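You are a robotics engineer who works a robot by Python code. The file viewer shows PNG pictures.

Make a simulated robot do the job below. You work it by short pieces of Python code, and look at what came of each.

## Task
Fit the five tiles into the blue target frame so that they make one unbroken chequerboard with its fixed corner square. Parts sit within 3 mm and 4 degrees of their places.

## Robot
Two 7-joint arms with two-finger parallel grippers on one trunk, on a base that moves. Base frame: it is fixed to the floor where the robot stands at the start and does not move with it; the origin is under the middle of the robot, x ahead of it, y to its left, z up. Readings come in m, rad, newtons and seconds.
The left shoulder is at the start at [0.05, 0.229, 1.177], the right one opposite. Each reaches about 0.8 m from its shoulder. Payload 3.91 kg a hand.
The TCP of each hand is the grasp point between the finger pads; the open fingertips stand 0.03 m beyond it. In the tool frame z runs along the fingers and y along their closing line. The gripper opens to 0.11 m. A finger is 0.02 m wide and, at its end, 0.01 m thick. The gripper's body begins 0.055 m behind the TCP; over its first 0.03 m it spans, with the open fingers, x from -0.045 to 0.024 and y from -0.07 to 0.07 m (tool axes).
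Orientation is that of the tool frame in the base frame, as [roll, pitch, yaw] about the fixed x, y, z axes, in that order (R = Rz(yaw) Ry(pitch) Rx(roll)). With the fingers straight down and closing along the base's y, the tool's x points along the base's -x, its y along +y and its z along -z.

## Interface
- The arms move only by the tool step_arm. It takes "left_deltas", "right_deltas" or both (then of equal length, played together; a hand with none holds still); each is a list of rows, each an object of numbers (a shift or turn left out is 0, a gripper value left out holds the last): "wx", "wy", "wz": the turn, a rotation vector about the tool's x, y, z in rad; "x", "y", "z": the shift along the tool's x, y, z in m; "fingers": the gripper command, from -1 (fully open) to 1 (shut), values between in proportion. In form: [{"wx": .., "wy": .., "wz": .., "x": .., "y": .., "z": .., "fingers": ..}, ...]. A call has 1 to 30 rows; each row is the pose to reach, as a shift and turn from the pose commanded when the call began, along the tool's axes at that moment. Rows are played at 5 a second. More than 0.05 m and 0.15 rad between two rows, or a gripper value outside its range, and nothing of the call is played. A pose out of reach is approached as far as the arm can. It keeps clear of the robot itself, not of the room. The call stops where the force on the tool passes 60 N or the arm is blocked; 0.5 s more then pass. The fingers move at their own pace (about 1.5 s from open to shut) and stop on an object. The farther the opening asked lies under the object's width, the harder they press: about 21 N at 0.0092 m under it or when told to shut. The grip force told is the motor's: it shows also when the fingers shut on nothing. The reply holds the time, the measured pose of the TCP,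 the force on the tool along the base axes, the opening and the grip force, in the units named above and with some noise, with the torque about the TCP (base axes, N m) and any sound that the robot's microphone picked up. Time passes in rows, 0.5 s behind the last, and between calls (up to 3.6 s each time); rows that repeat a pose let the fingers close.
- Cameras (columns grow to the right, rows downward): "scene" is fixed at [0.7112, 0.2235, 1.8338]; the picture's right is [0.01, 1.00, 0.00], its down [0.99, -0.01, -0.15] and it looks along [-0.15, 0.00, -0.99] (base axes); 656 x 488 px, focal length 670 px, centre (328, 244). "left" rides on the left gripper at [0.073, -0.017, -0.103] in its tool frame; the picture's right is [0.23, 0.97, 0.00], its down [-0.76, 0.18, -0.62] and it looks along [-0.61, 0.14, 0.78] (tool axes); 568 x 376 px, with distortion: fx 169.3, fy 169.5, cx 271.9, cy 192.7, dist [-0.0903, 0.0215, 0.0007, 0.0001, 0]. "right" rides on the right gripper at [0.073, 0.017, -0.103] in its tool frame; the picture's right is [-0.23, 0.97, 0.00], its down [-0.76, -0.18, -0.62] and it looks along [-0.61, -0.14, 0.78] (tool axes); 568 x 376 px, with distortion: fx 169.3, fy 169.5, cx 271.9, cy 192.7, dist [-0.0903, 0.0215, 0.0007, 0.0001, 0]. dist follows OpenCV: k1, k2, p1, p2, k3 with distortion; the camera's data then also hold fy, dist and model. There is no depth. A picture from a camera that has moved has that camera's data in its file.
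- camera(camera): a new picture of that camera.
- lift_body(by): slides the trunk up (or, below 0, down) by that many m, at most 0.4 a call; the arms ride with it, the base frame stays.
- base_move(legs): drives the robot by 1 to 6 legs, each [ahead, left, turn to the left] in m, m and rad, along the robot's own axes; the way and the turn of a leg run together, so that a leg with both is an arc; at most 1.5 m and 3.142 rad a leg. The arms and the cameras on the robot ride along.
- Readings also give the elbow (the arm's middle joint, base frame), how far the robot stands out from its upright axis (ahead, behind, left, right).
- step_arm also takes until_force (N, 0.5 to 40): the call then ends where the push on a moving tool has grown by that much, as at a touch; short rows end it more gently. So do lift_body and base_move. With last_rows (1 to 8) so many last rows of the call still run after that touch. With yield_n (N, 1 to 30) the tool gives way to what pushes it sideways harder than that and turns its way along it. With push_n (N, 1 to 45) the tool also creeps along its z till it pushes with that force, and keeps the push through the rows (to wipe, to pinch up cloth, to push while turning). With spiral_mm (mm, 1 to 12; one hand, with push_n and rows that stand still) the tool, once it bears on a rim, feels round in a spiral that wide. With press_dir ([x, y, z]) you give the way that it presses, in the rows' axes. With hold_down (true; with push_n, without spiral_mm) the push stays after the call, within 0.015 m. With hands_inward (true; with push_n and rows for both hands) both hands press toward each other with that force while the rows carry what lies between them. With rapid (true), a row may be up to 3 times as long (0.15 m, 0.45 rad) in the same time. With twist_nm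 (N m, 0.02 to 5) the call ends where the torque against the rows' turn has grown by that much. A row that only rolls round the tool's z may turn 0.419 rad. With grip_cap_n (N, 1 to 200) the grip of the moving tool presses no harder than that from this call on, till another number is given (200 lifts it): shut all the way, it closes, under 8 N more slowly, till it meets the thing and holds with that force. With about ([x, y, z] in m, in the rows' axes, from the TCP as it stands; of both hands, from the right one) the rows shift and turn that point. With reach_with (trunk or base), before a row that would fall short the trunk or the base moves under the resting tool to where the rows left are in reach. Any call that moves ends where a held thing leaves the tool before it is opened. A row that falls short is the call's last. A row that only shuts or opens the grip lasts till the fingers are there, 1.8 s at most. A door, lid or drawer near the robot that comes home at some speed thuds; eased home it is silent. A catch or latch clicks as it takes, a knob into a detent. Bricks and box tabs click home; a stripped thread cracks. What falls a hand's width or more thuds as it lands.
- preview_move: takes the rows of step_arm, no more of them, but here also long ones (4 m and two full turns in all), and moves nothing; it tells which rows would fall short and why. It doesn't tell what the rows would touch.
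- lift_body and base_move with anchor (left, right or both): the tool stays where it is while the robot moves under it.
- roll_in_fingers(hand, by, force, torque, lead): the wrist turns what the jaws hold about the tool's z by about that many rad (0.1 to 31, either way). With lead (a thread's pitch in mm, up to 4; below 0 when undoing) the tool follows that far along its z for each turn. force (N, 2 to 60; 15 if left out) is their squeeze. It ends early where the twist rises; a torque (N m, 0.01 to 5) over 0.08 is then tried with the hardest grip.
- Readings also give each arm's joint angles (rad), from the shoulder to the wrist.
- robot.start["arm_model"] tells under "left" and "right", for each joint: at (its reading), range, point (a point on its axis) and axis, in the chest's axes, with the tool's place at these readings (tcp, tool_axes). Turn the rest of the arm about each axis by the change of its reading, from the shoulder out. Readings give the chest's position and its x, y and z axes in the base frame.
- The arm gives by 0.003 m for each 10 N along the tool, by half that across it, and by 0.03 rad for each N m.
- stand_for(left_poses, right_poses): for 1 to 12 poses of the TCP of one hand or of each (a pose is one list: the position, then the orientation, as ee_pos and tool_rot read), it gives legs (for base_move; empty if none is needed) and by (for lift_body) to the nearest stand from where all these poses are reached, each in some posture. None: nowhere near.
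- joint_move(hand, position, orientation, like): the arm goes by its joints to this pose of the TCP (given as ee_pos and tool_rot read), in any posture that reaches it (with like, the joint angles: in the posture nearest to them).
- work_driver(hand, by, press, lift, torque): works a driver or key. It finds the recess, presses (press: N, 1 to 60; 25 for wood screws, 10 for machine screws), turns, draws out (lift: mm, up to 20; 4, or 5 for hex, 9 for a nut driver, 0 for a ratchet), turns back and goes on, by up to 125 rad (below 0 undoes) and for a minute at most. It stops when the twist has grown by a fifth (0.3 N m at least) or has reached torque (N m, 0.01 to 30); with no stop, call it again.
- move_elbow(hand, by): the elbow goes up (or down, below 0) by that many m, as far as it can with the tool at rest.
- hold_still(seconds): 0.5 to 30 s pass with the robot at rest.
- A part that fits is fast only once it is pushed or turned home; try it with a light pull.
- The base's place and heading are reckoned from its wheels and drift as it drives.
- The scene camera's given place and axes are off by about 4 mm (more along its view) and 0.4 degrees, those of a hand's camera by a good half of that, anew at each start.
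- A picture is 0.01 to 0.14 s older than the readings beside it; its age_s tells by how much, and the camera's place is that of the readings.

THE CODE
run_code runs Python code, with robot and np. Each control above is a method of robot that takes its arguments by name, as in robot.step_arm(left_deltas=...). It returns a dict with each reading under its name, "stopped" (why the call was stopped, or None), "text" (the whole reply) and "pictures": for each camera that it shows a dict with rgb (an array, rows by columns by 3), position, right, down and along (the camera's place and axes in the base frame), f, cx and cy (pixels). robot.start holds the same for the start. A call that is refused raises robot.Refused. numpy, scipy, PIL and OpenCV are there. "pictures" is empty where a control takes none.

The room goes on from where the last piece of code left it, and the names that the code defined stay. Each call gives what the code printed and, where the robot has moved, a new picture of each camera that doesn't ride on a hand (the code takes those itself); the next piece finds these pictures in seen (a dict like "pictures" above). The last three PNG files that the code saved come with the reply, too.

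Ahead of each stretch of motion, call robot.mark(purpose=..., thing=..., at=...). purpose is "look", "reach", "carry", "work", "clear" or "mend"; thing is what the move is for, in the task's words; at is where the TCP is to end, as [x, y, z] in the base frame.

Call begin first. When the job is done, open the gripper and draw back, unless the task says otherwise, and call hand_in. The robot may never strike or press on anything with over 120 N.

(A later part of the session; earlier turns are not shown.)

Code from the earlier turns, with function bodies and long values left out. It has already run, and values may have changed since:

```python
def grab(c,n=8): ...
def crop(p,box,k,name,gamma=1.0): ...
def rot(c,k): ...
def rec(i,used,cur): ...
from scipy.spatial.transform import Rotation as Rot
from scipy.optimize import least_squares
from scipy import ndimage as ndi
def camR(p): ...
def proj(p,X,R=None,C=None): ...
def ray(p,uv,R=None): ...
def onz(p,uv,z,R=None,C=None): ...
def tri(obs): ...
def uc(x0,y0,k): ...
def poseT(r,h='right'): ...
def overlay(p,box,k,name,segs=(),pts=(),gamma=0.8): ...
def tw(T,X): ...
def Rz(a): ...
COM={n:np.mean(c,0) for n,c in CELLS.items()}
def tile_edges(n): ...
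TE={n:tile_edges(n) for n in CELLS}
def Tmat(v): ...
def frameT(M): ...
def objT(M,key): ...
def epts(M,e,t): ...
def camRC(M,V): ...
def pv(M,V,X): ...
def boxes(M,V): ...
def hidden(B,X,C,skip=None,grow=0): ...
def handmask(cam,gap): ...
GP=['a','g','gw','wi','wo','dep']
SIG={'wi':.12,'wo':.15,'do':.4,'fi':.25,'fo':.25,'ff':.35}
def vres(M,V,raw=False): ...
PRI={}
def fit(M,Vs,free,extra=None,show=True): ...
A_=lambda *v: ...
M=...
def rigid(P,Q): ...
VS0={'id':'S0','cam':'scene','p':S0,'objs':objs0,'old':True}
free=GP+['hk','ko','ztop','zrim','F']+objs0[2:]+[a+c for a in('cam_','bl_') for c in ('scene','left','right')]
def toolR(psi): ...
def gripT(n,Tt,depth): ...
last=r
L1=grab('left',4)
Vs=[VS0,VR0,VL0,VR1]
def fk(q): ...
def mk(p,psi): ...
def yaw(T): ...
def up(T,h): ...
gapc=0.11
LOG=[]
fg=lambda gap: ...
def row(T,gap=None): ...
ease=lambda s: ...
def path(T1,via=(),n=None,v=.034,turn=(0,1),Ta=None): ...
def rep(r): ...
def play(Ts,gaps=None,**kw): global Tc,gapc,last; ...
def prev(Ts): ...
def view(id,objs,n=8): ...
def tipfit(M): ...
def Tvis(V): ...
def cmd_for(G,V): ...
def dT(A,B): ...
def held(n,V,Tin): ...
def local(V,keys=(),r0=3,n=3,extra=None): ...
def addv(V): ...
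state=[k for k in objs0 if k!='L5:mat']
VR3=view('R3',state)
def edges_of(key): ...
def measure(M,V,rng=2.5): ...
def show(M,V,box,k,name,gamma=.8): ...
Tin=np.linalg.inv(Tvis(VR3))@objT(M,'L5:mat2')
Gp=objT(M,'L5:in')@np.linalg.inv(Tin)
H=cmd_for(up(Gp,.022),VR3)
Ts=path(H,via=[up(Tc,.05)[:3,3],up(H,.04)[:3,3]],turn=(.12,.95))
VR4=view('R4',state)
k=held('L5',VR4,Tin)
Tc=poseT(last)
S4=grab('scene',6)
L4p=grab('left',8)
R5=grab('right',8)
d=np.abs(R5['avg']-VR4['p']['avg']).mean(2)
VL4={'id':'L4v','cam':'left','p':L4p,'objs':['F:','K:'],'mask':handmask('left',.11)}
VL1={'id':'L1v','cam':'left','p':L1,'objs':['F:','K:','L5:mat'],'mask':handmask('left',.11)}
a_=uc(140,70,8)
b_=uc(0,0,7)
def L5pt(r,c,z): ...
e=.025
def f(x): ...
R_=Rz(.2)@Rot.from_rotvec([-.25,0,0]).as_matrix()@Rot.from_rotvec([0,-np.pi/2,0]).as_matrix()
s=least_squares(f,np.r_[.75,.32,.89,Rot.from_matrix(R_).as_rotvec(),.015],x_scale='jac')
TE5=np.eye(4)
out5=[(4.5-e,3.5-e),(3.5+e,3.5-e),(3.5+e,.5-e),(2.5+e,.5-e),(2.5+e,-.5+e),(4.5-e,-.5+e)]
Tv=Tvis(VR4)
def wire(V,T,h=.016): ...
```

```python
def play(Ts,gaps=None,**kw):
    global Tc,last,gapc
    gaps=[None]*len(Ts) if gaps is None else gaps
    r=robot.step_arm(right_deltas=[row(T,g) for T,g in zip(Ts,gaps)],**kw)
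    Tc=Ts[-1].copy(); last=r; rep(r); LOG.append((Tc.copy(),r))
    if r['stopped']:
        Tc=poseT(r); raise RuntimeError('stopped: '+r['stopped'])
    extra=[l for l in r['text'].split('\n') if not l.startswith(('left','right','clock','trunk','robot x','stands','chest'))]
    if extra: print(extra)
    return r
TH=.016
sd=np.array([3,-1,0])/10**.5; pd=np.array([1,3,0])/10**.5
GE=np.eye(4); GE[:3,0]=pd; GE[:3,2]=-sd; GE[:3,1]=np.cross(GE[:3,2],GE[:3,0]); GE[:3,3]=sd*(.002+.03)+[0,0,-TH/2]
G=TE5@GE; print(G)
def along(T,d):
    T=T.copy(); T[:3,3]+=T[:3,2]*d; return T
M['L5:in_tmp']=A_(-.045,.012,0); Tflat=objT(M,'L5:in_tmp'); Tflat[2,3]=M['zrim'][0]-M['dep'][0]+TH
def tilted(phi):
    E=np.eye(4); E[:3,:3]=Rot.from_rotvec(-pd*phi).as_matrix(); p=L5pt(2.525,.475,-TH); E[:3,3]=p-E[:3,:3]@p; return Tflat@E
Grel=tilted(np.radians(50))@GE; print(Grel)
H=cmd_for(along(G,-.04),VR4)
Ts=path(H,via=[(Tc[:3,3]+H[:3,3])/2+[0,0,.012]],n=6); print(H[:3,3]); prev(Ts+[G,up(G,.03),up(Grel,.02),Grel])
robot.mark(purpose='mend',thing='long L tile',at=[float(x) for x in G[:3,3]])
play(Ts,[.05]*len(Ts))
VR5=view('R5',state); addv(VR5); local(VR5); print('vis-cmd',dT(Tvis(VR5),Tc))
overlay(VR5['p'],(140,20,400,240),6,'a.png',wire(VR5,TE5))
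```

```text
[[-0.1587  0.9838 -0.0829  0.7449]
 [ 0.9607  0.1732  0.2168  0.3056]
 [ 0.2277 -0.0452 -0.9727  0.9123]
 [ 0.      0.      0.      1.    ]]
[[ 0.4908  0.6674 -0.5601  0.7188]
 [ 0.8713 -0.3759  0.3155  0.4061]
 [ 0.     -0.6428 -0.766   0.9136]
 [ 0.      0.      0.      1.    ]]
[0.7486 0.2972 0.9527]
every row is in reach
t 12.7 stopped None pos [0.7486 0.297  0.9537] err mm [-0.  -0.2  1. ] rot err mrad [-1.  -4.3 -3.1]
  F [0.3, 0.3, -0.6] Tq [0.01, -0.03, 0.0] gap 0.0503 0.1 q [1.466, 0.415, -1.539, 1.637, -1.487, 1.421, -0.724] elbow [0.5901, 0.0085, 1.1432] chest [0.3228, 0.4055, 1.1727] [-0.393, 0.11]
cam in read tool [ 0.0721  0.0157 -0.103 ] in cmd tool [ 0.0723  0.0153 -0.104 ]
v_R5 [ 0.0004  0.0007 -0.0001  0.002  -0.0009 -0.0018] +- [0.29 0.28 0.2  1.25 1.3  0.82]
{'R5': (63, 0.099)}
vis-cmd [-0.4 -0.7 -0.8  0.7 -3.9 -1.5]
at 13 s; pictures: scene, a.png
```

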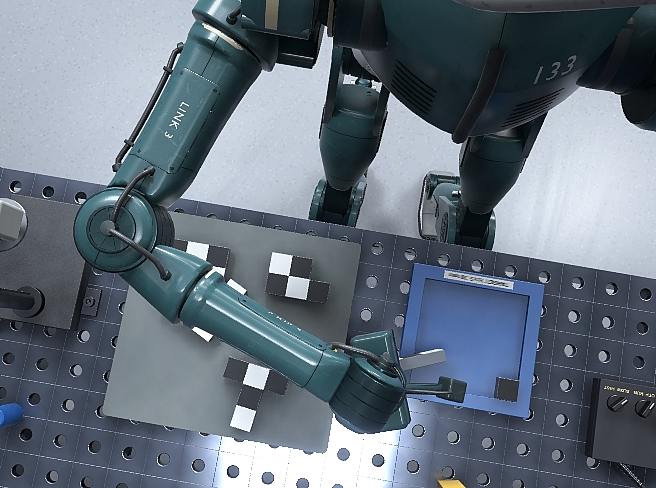

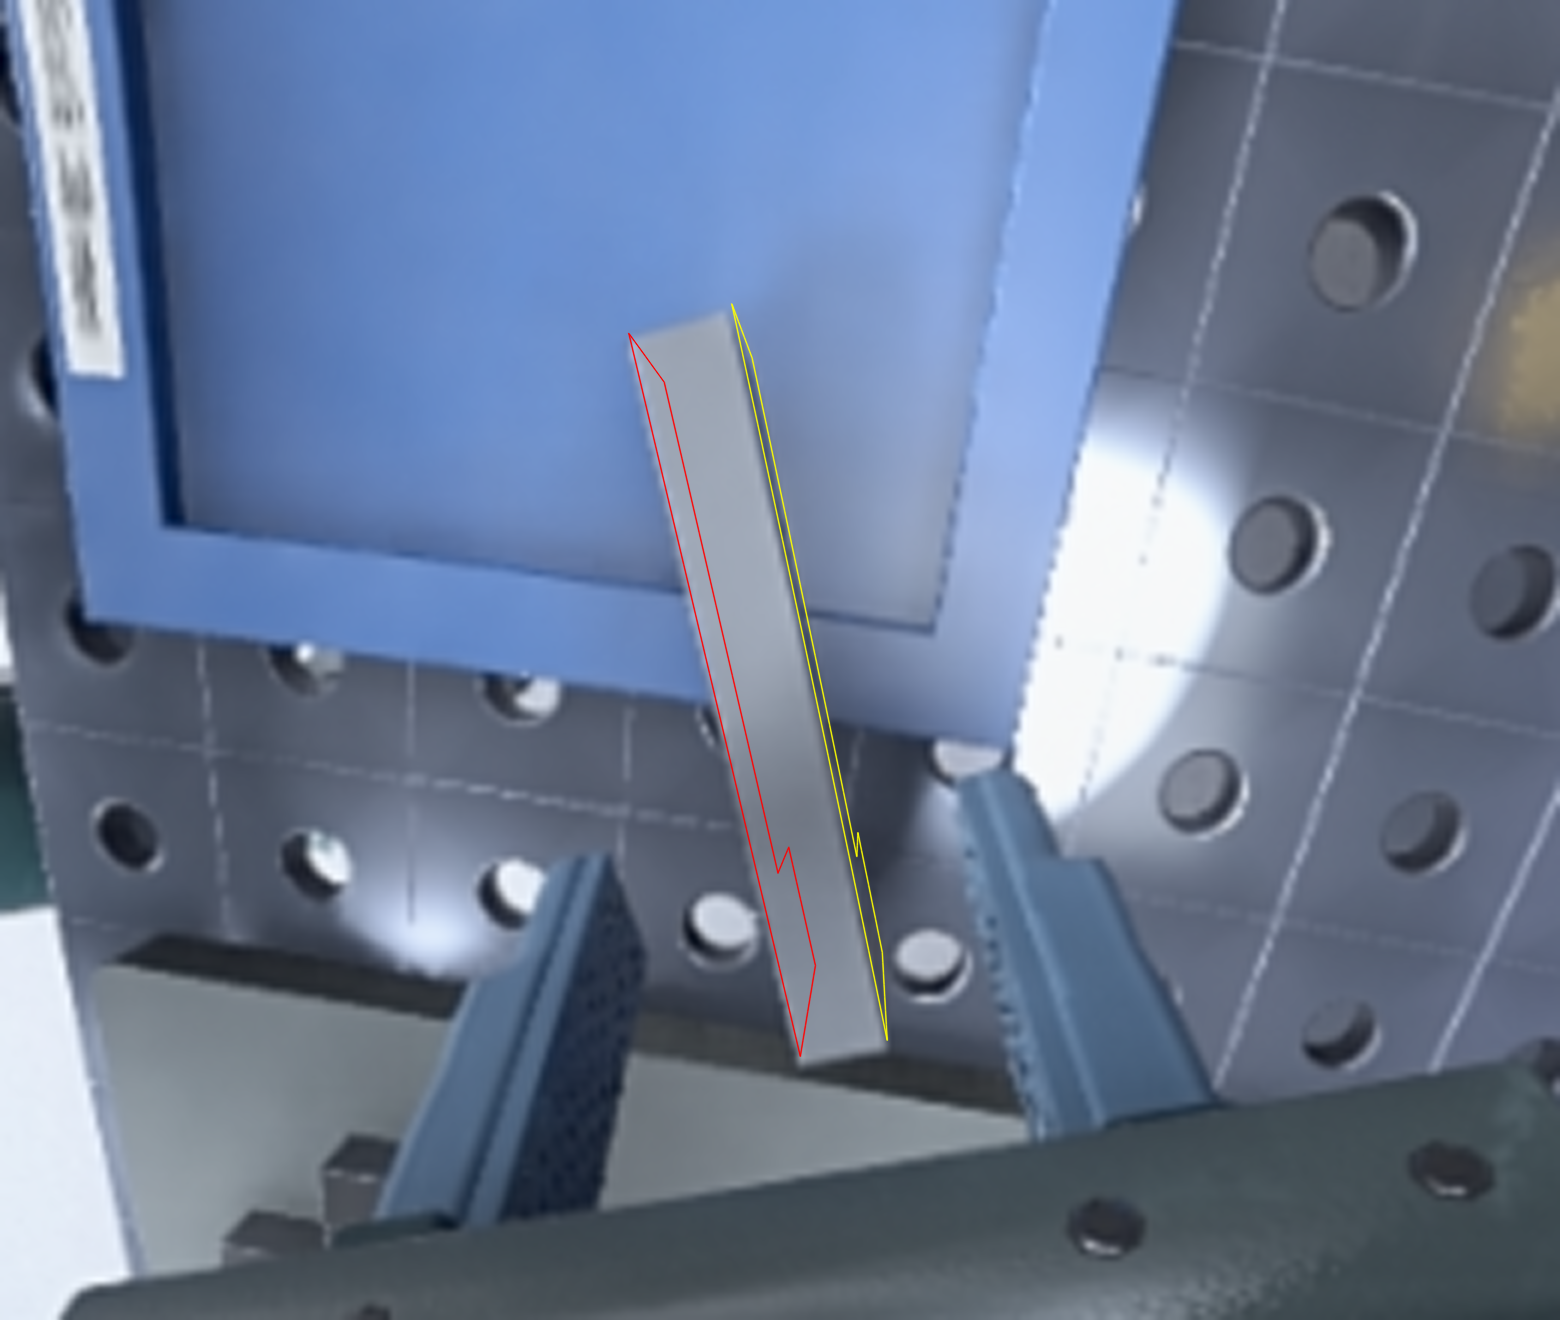

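```python
c_=uc(140,20,6)
def topres(V,T,h,qs,u):
    return np.concatenate([pv(M,V,tw(T,L5pt(4.5-e,c,z)))[0]-u(*q) for (c,z),q in zip(((3.5-e,0),(3.5-e,-h),(-.5+e,0),(-.5+e,-h)),qs)])
def x2T(x):
    T=np.eye(4); T[:3,3]=x[:3]; T[:3,:3]=Rot.from_rotvec(x[3:6]).as_matrix(); return T
f2=lambda x:np.r_[f(x),2*topres(VR5,x2T(x),x[6],[(628,341),(724,312),(800,1066),(882,1047)],c_)]
s=least_squares(f2,s.x,x_scale='jac',loss='soft_l1',f_scale=.5); print(s.x,s.fun.round(2)); TE5=x2T(s.x); print(TE5)
print(tw(np.linalg.inv(frameT(M))@TE5,[L5pt(*q,z) for z in (0,-s.x[6]) for q in out5]))
G=TE5@GE; Gc=cmd_for(G,VR5); print(dT(Gc,Tc))
play(path(Gc,n=4)+[Gc],[.05,.044,.038,.032,0])
VR6=view('R6',state); addv(VR6); local(VR6); print('vis-cmd',dT(Tvis(VR6),Tc))
overlay(VR6['p'],(140,20,400,240),6,'a.png',wire(VR6,TE5))
```

```text
[ 0.7346  0.3101  0.8824  0.0377 -1.5398  0.249   0.0152] [-0.21 -0.05 -0.77  1.07  0.52  0.6   0.32  0.47 -0.07  0.14  2.19 -1.05 -0.64  0.76 -0.33 -0.34 -0.03  0.5   0.12 -0.13  0.22  0.01 -0.13 -1.14  0.42 -0.01]
[[ 0.0111 -0.1832 -0.983   0.7346]
 [ 0.136   0.9742 -0.18    0.3101]
 [ 0.9906 -0.1317  0.0358  0.8824]
 [ 0.      0.      0.      1.    ]]
[[ 0.0212 -0.0389  0.0245]
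 [ 0.0217 -0.0427 -0.0037]
 [ 0.0545 -0.1257  0.0081]
 [ 0.055  -0.1297 -0.0216]
 [ 0.0654 -0.156  -0.0179]
 [ 0.0645 -0.1481  0.0401]
 [ 0.0354 -0.0333  0.0239]
 [ 0.0358 -0.0372 -0.0043]
 [ 0.0687 -0.1201  0.0076]
 [ 0.0691 -0.1242 -0.0222]
 [ 0.0795 -0.1505 -0.0184]
 [ 0.0787 -0.1425  0.0395]]
[ -3.6   9.4 -38.4 -37.7 -11.6  13.6]
t 14.6 stopped None pos [0.7436 0.3072 0.9151] err mm [-1.4  0.6  0.8] rot err mrad [2.3 1.5 3.4]
  F [-0.3, 0.3, -0.2] Tq [-0.01, 0.0, 0.03] gap 0.0152 20.1 q [1.415, 0.374, -1.593, 1.621, -1.564, 1.377, -0.714] elbow [0.5958, 0.0223, 1.1254] chest [0.3229, 0.4056, 1.1726] [-0.393, 0.11]
cam in read tool [ 0.0729  0.0173 -0.1033] in cmd tool [ 0.0737  0.0159 -0.104 ]
v_R6 [-0.0003 -0.     -0.0007  0.0009 -0.0008 -0.0018] +- [0.24 0.23 0.16 1.22 1.28 0.72]
{'R6': (68, 0.091)}
vis-cmd [-0.8  0.3 -1.3  4.1 -0.1  4.1]
at 15 s; pictures: scene, a.png
```

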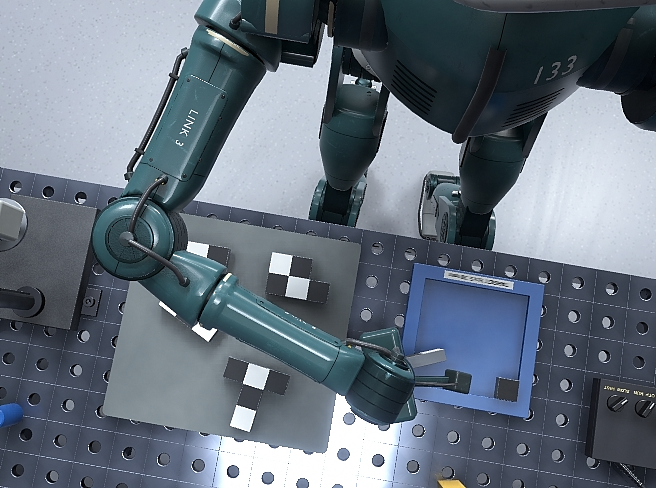

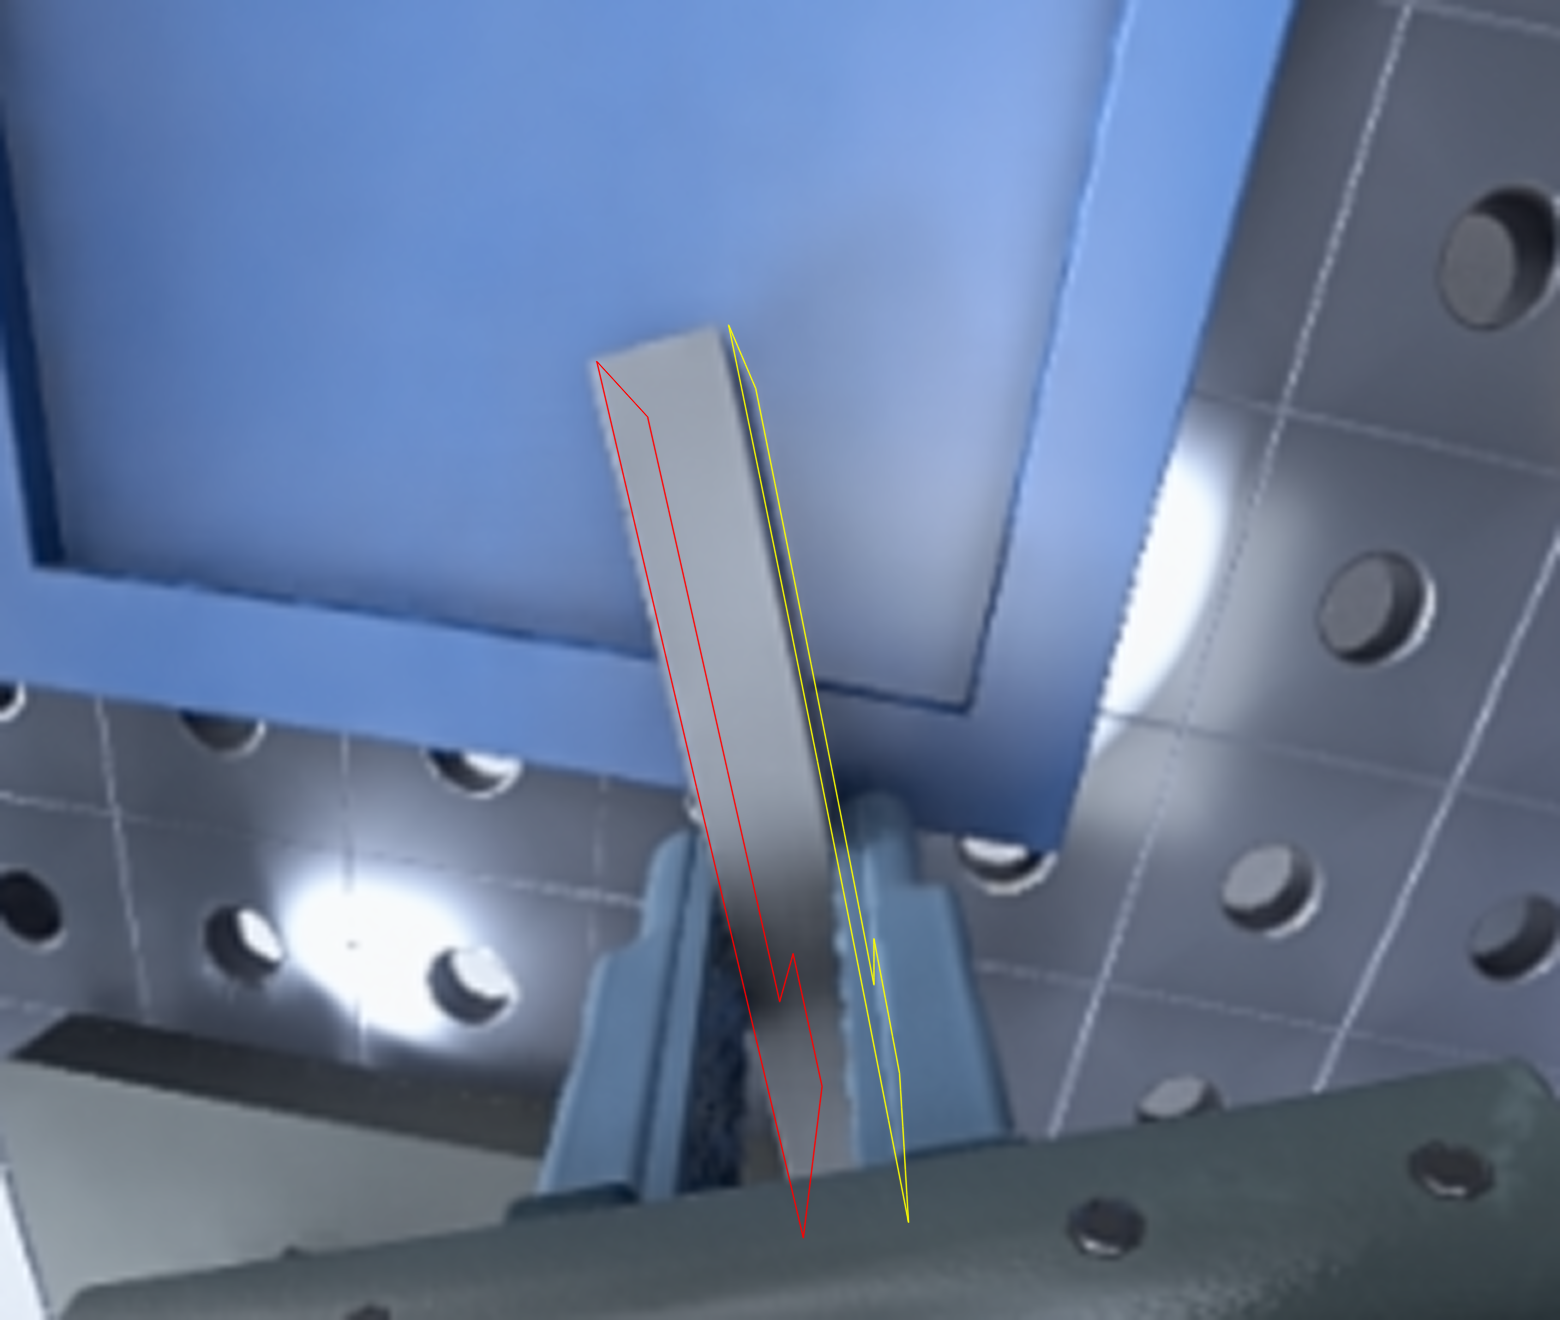

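```python
TH=.0152; GE[2,3]=-TH/2; Tflat[2,3]=M['zrim'][0]-M['dep'][0]+TH
Grel=tilted(np.radians(50))@GE
H=cmd_for(up(Grel,.001),VR6)
Ts=path(H,via=[up(Tc,.05)[:3,3],up(H,.04)[:3,3]],turn=(.25,.95),n=17)
pts5=np.vstack([np.linspace(L5pt(*out5[i],z),L5pt(*out5[(i+1)%6],z),15) for z in (0,-TH) for i in range(6)])
for T in Ts:
    X=tw(np.linalg.inv(frameT(M))@T@np.linalg.inv(GE),pts5); m=np.abs(X[:,:2]).max(1)
    g=np.where(m>.099,-.02,np.where(m>.072,0,-.0075)); g[(X[:,0]>.042)&(X[:,1]>.042)]=.009
    print(round((X[:,2]-g).min()*1e3,1),end=' ')
prev(Ts)
robot.mark(purpose='mend',thing='long L tile',at=[float(x) for x in H[:3,3]])
play(Ts,[0]*len(Ts))
VR7=view('R7',state); addv(VR7); local(VR7); print('vis-cmd',dT(Tvis(VR7),Tc),'vis-goal',dT(Tvis(VR7),Grel))
overlay(VR7['p'],(140,20,400,240),6,'a.png',wire(VR7,Tvis(VR7)@np.linalg.inv(GE),TH))
S7=grab('scene',4); overlay(S7,(380,250,560,430),6,'b.png',wire(VS0,Tvis(VR7)@np.linalg.inv(GE),TH))
```

```text
-0.1 3.9 10.3 18.7 28.4 37.1 33.1 24.6 24.6 24.3 23.5 21.0 17.3 11.6 6.9 3.4 2.0 every row is in reach
t 18.3 stopped None pos [0.7171 0.4053 0.9186] err mm [-2.8 -0.4  2.9] rot err mrad [ 0.8  2.3 -1.7]
  F [0.1, -1.4, 0.1] Tq [0.0, -0.02, 0.0] gap 0.0152 21.2 q [1.314, 0.024, -1.538, 1.11, -1.124, 1.604, -0.175] elbow [0.6231, 0.1232, 1.0959] chest [0.3229, 0.4056, 1.1726] [-0.393, 0.11]
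cam in read tool [ 0.0727  0.018  -0.1029] in cmd tool [ 0.0708  0.0148 -0.1037]
v_R7 [-0.0007  0.0019 -0.0025  0.0024 -0.0046 -0.0037] +- [0.12 0.16 0.26 1.3  1.16 0.55]
{'R7': (85, 0.16)}
vis-cmd [-3.7  1.  -2.3  5.4 -3.6 -3.8] vis-goal [-2.9  0.8 -0.   1.4 -3.5 -7.9]
at 18 s; pictures: scene, a.png, b.png
```

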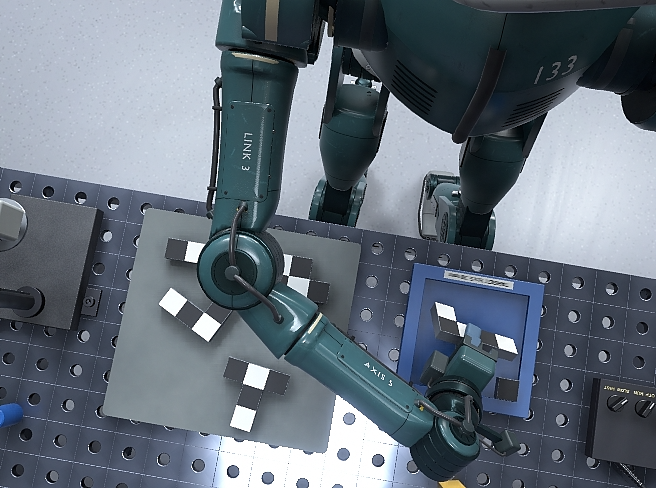

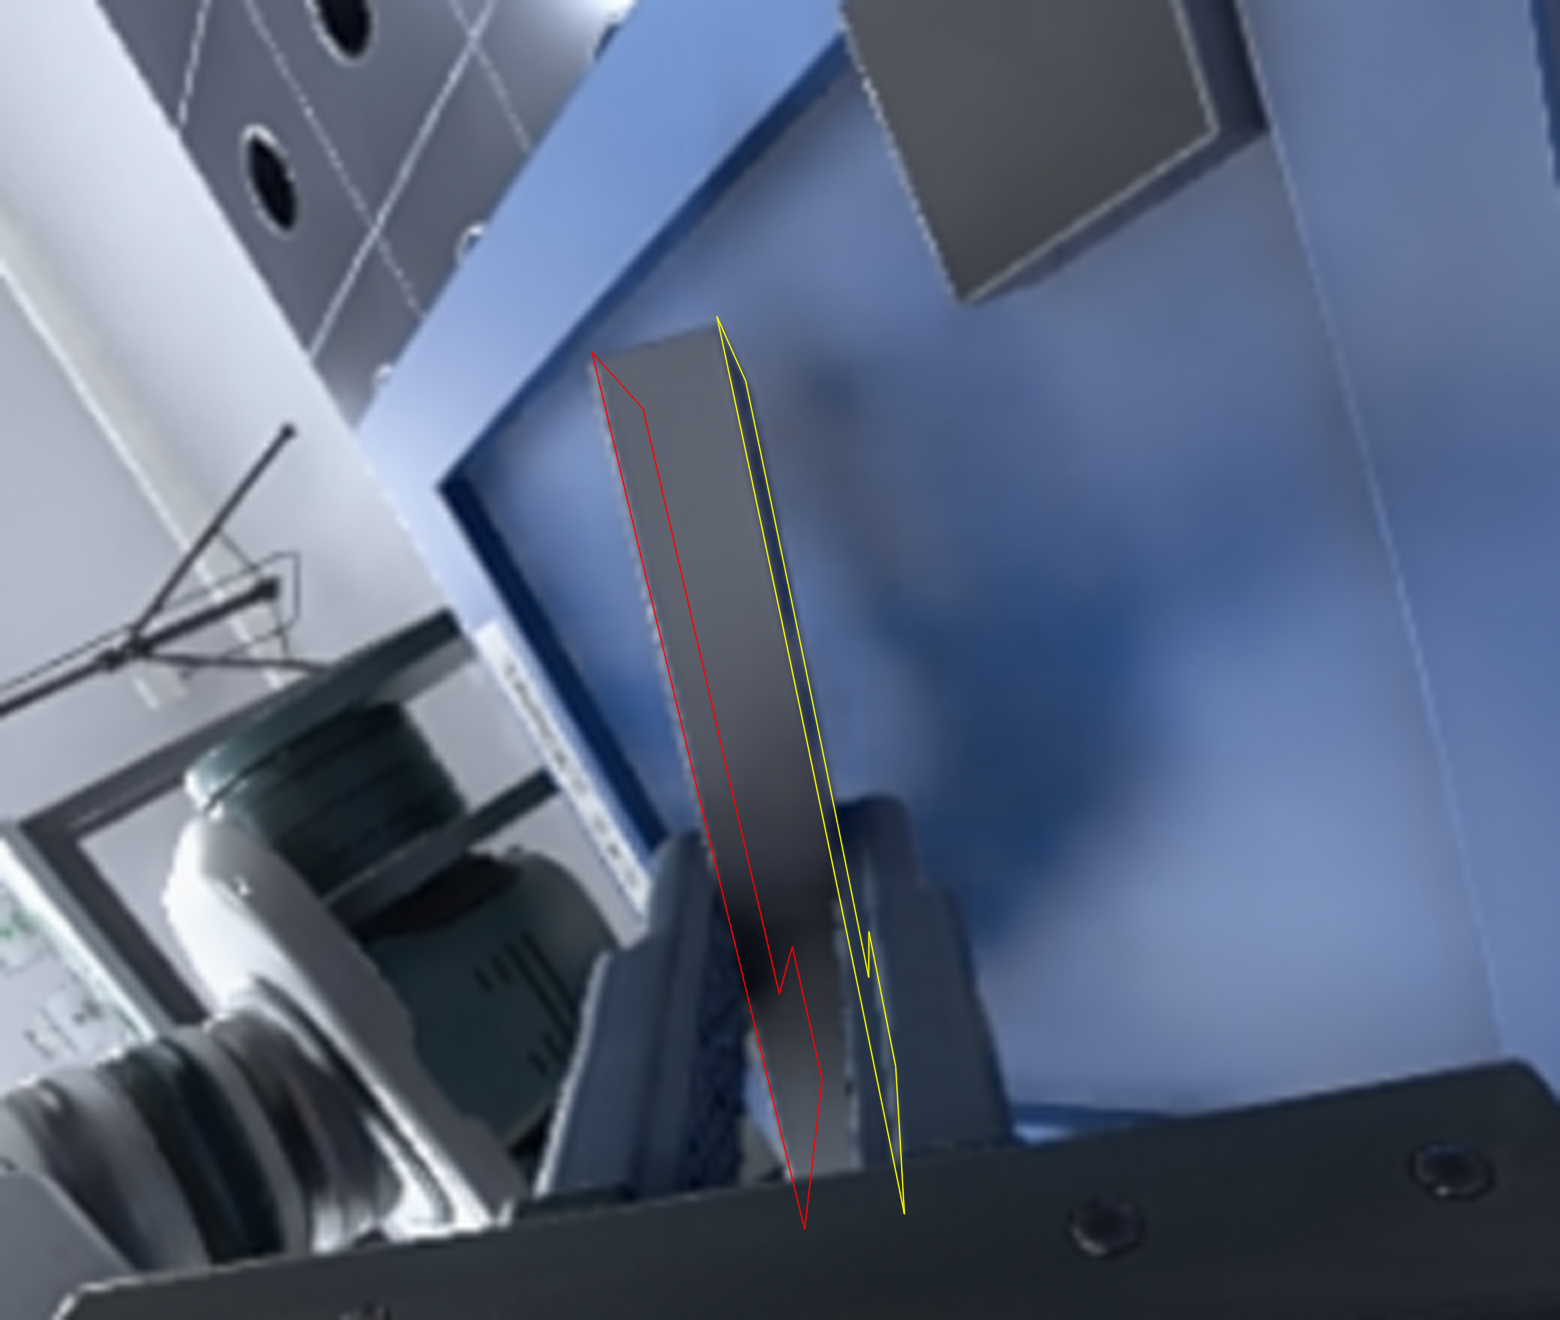

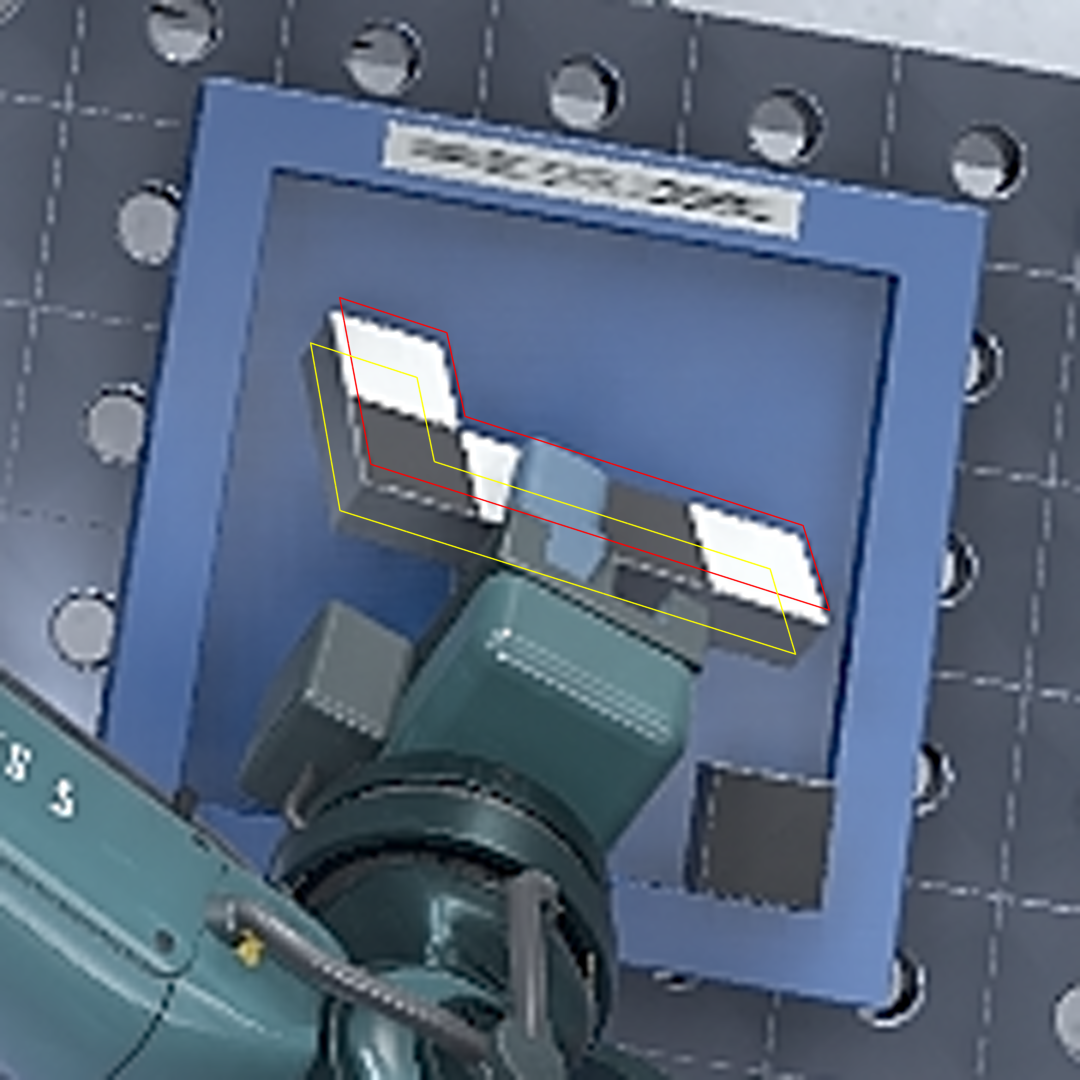

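```python
M['v_R7']=np.zeros(6); VR7['objs']=[k for k in state if k!='K:']
local(VR7,r0=3.5); print('vis-cmd',dT(Tvis(VR7),Tc),'vis-goal',dT(Tvis(VR7),Grel))
show(M,VR7,(100,0,500,230),4,'a.png')
L7=grab('left',6)
VS7={'id':'S7','cam':'scene','p':S7,'objs':['L5:h7'],'old':True}; VL7={'id':'L4v','cam':'left','p':L7,'objs':['L5:h7']}
T=Tc@np.linalg.inv(GE); a=np.arctan2(T[1,0],T[0,0])
sl=least_squares(lambda v:(Tmat(np.r_[T[:3,3],v])-T).ravel(),[a,0,0]); M['L5:h7']=np.r_[T[:3,3],sl.x]
overlay(L7,(0,0,200,150),6,'b.png',wire(VL4,T,TH)); overlay(S7,(380,250,560,430),5,'c.png',wire(VS0,T,TH))
print(tw(np.linalg.inv(frameT(M))@T,pts5)[:,2].min())
```

```text
v_R7 [-0.0006  0.0023 -0.0027  0.0011 -0.0039 -0.0028] +- [0.13 0.2  0.28 1.35 1.22 0.61]
{'R7': (75, 0.149)}
vis-cmd [-3.6  1.3 -2.4  4.1 -2.8 -2.9] vis-goal [-2.8  1.  -0.1  0.1 -2.7 -7. ]
-0.0054741526695475315
at 18 s; pictures: a.png, b.png, c.png
```

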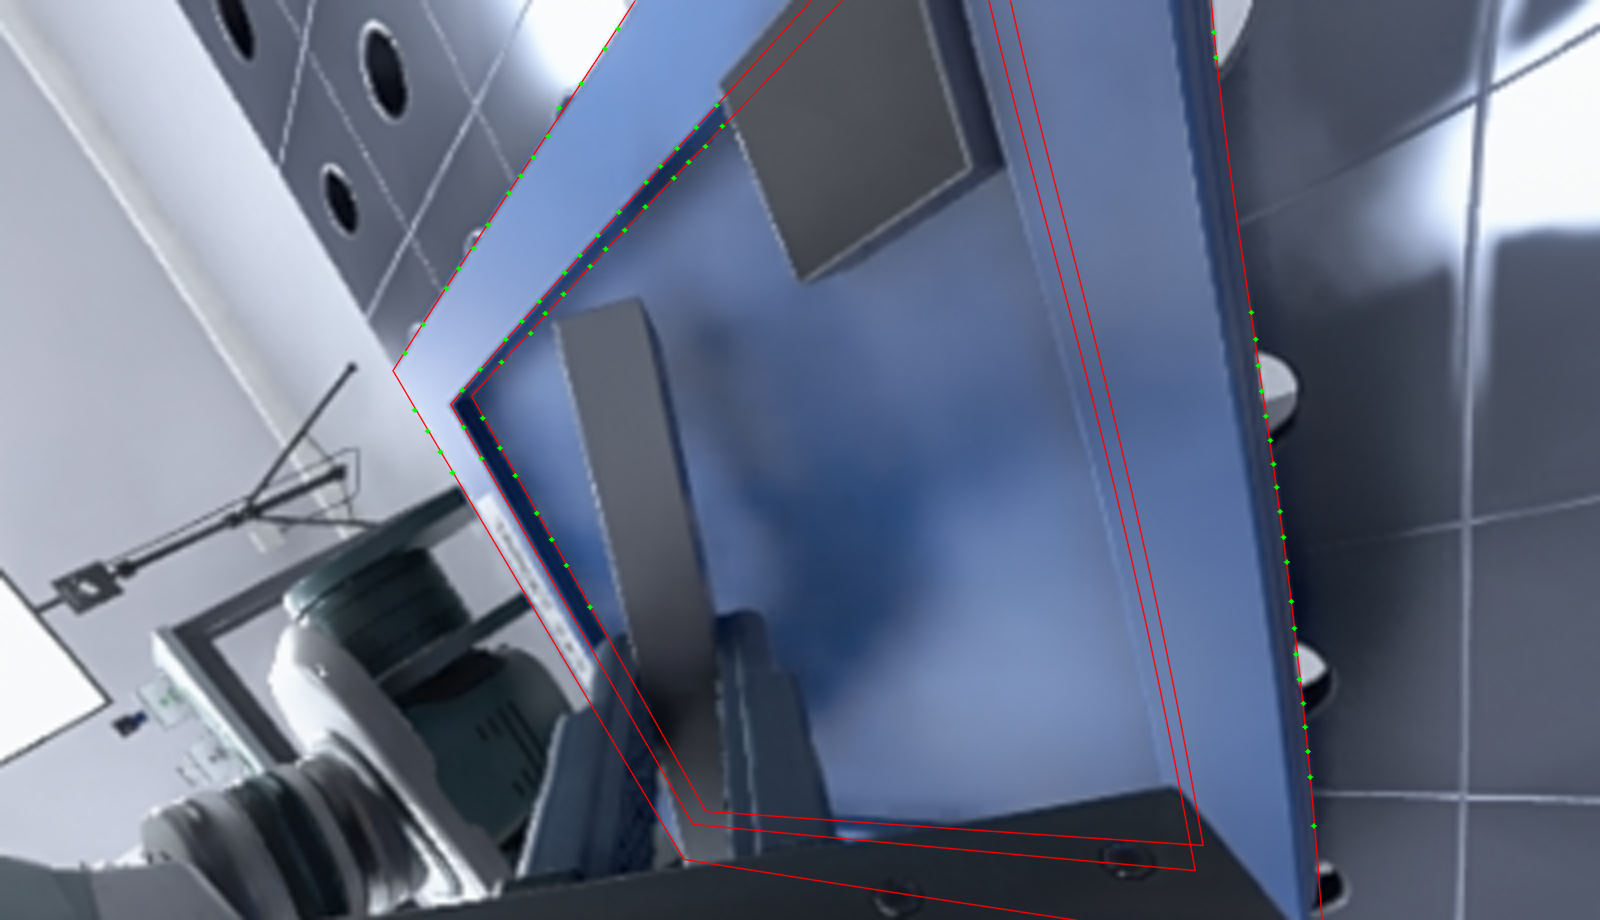

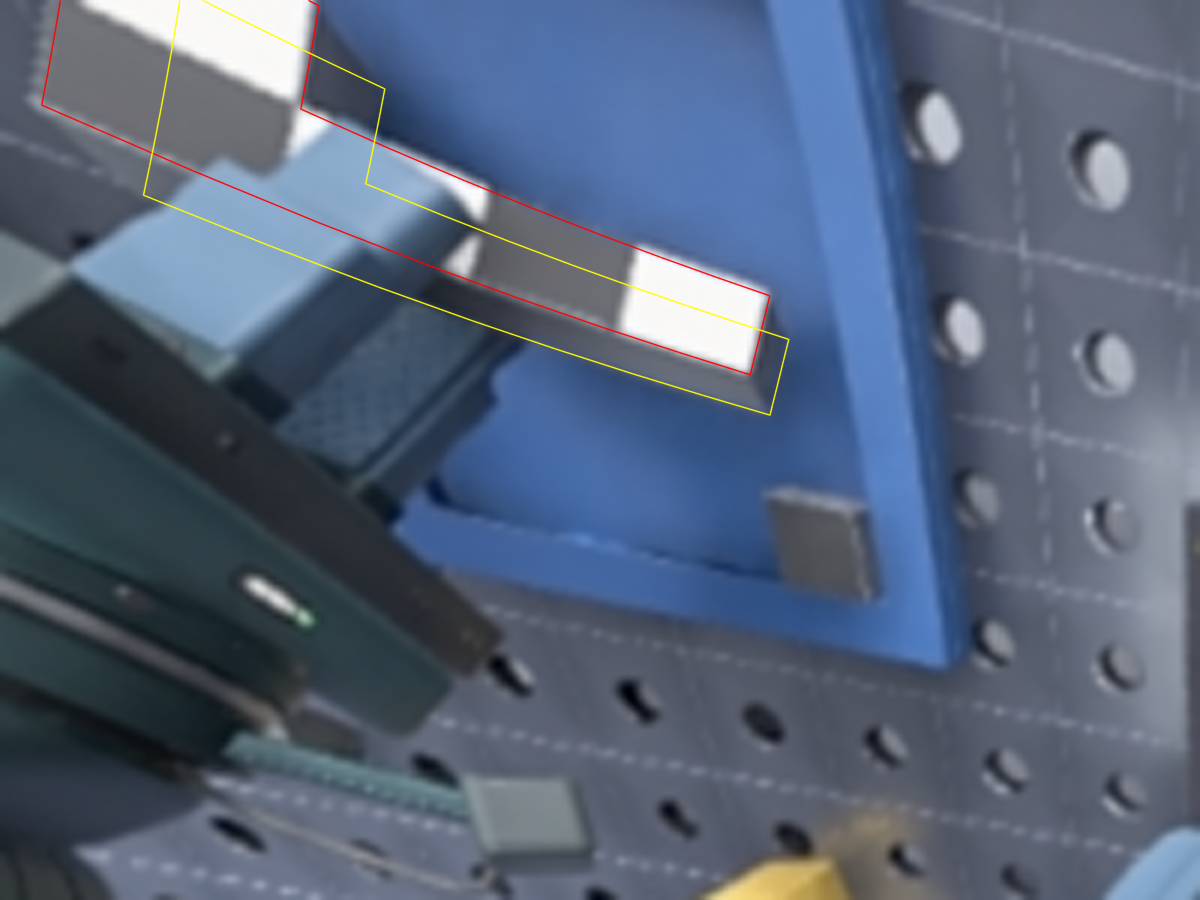

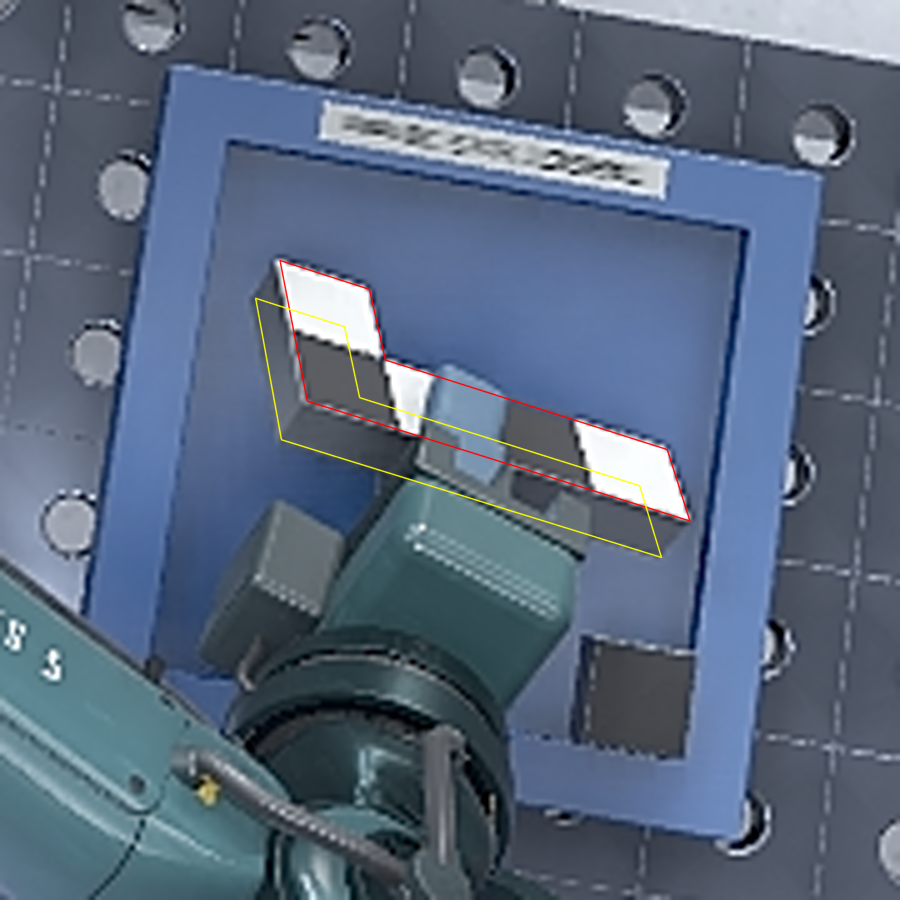

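```python
VR7['mask'][:,380:]=True; M['v_R7']=np.zeros(6); local(VR7,r0=3); print('vis-cmd',dT(Tvis(VR7),Tc))
B0=up(Tc,-.002); Ts=[]; gs=[]
for g,dz,dy in ((22,0,0),(24,-3,0),(28,-9,0),(36,-13,0),(46,-15,0),(54,-16,2),(54,-18,7),(54,-22,10),(54,-27,11)):
    T=B0.copy(); T[:3,3]+=B0[:3,:3]@[0,dy/1e3,dz/1e3]; Ts.append(T); gs.append(g/1e3)
robot.mark(purpose='mend',thing='long L tile',at=[float(x) for x in Ts[-1][:3,3]])
play(Ts,gs)
S8=grab('scene',6); L8=grab('left',6); R8=grab('right',4)
overlay(L8,(0,0,200,150),5,'b.png',wire(VL4,Tflat,TH)); overlay(S8,(380,250,560,430),5,'c.png',wire(VS0,Tflat,TH)); crop(R8,(100,0,500,230),3,'a.png')
```

```text
v_R7 [ 0.0025  0.0012 -0.0012  0.     -0.0024 -0.0021] +- [0.11 0.21 0.3  1.31 1.19 0.76]
{'R7': (73, 0.061)}
vis-cmd [-0.5  0.  -0.7  3.  -1.3 -2.2]
t 20.6 stopped None pos [0.7417 0.3946 0.9292] err mm [-0.6  1.6  1.9] rot err mrad [ 0.8  2.3 -1.7]
  F [-0.1, 0.0, -0.3] Tq [-0.03, -0.02, 0.0] gap 0.0535 0.1 q [1.344, 0.0, -1.524, 0.997, -1.112, 1.667, -0.244] elbow [0.628, 0.1317, 1.1066] chest [0.3229, 0.4056, 1.1726] [-0.393, 0.11]
at 21 s; pictures: scene, b.png, c.png, a.png
```

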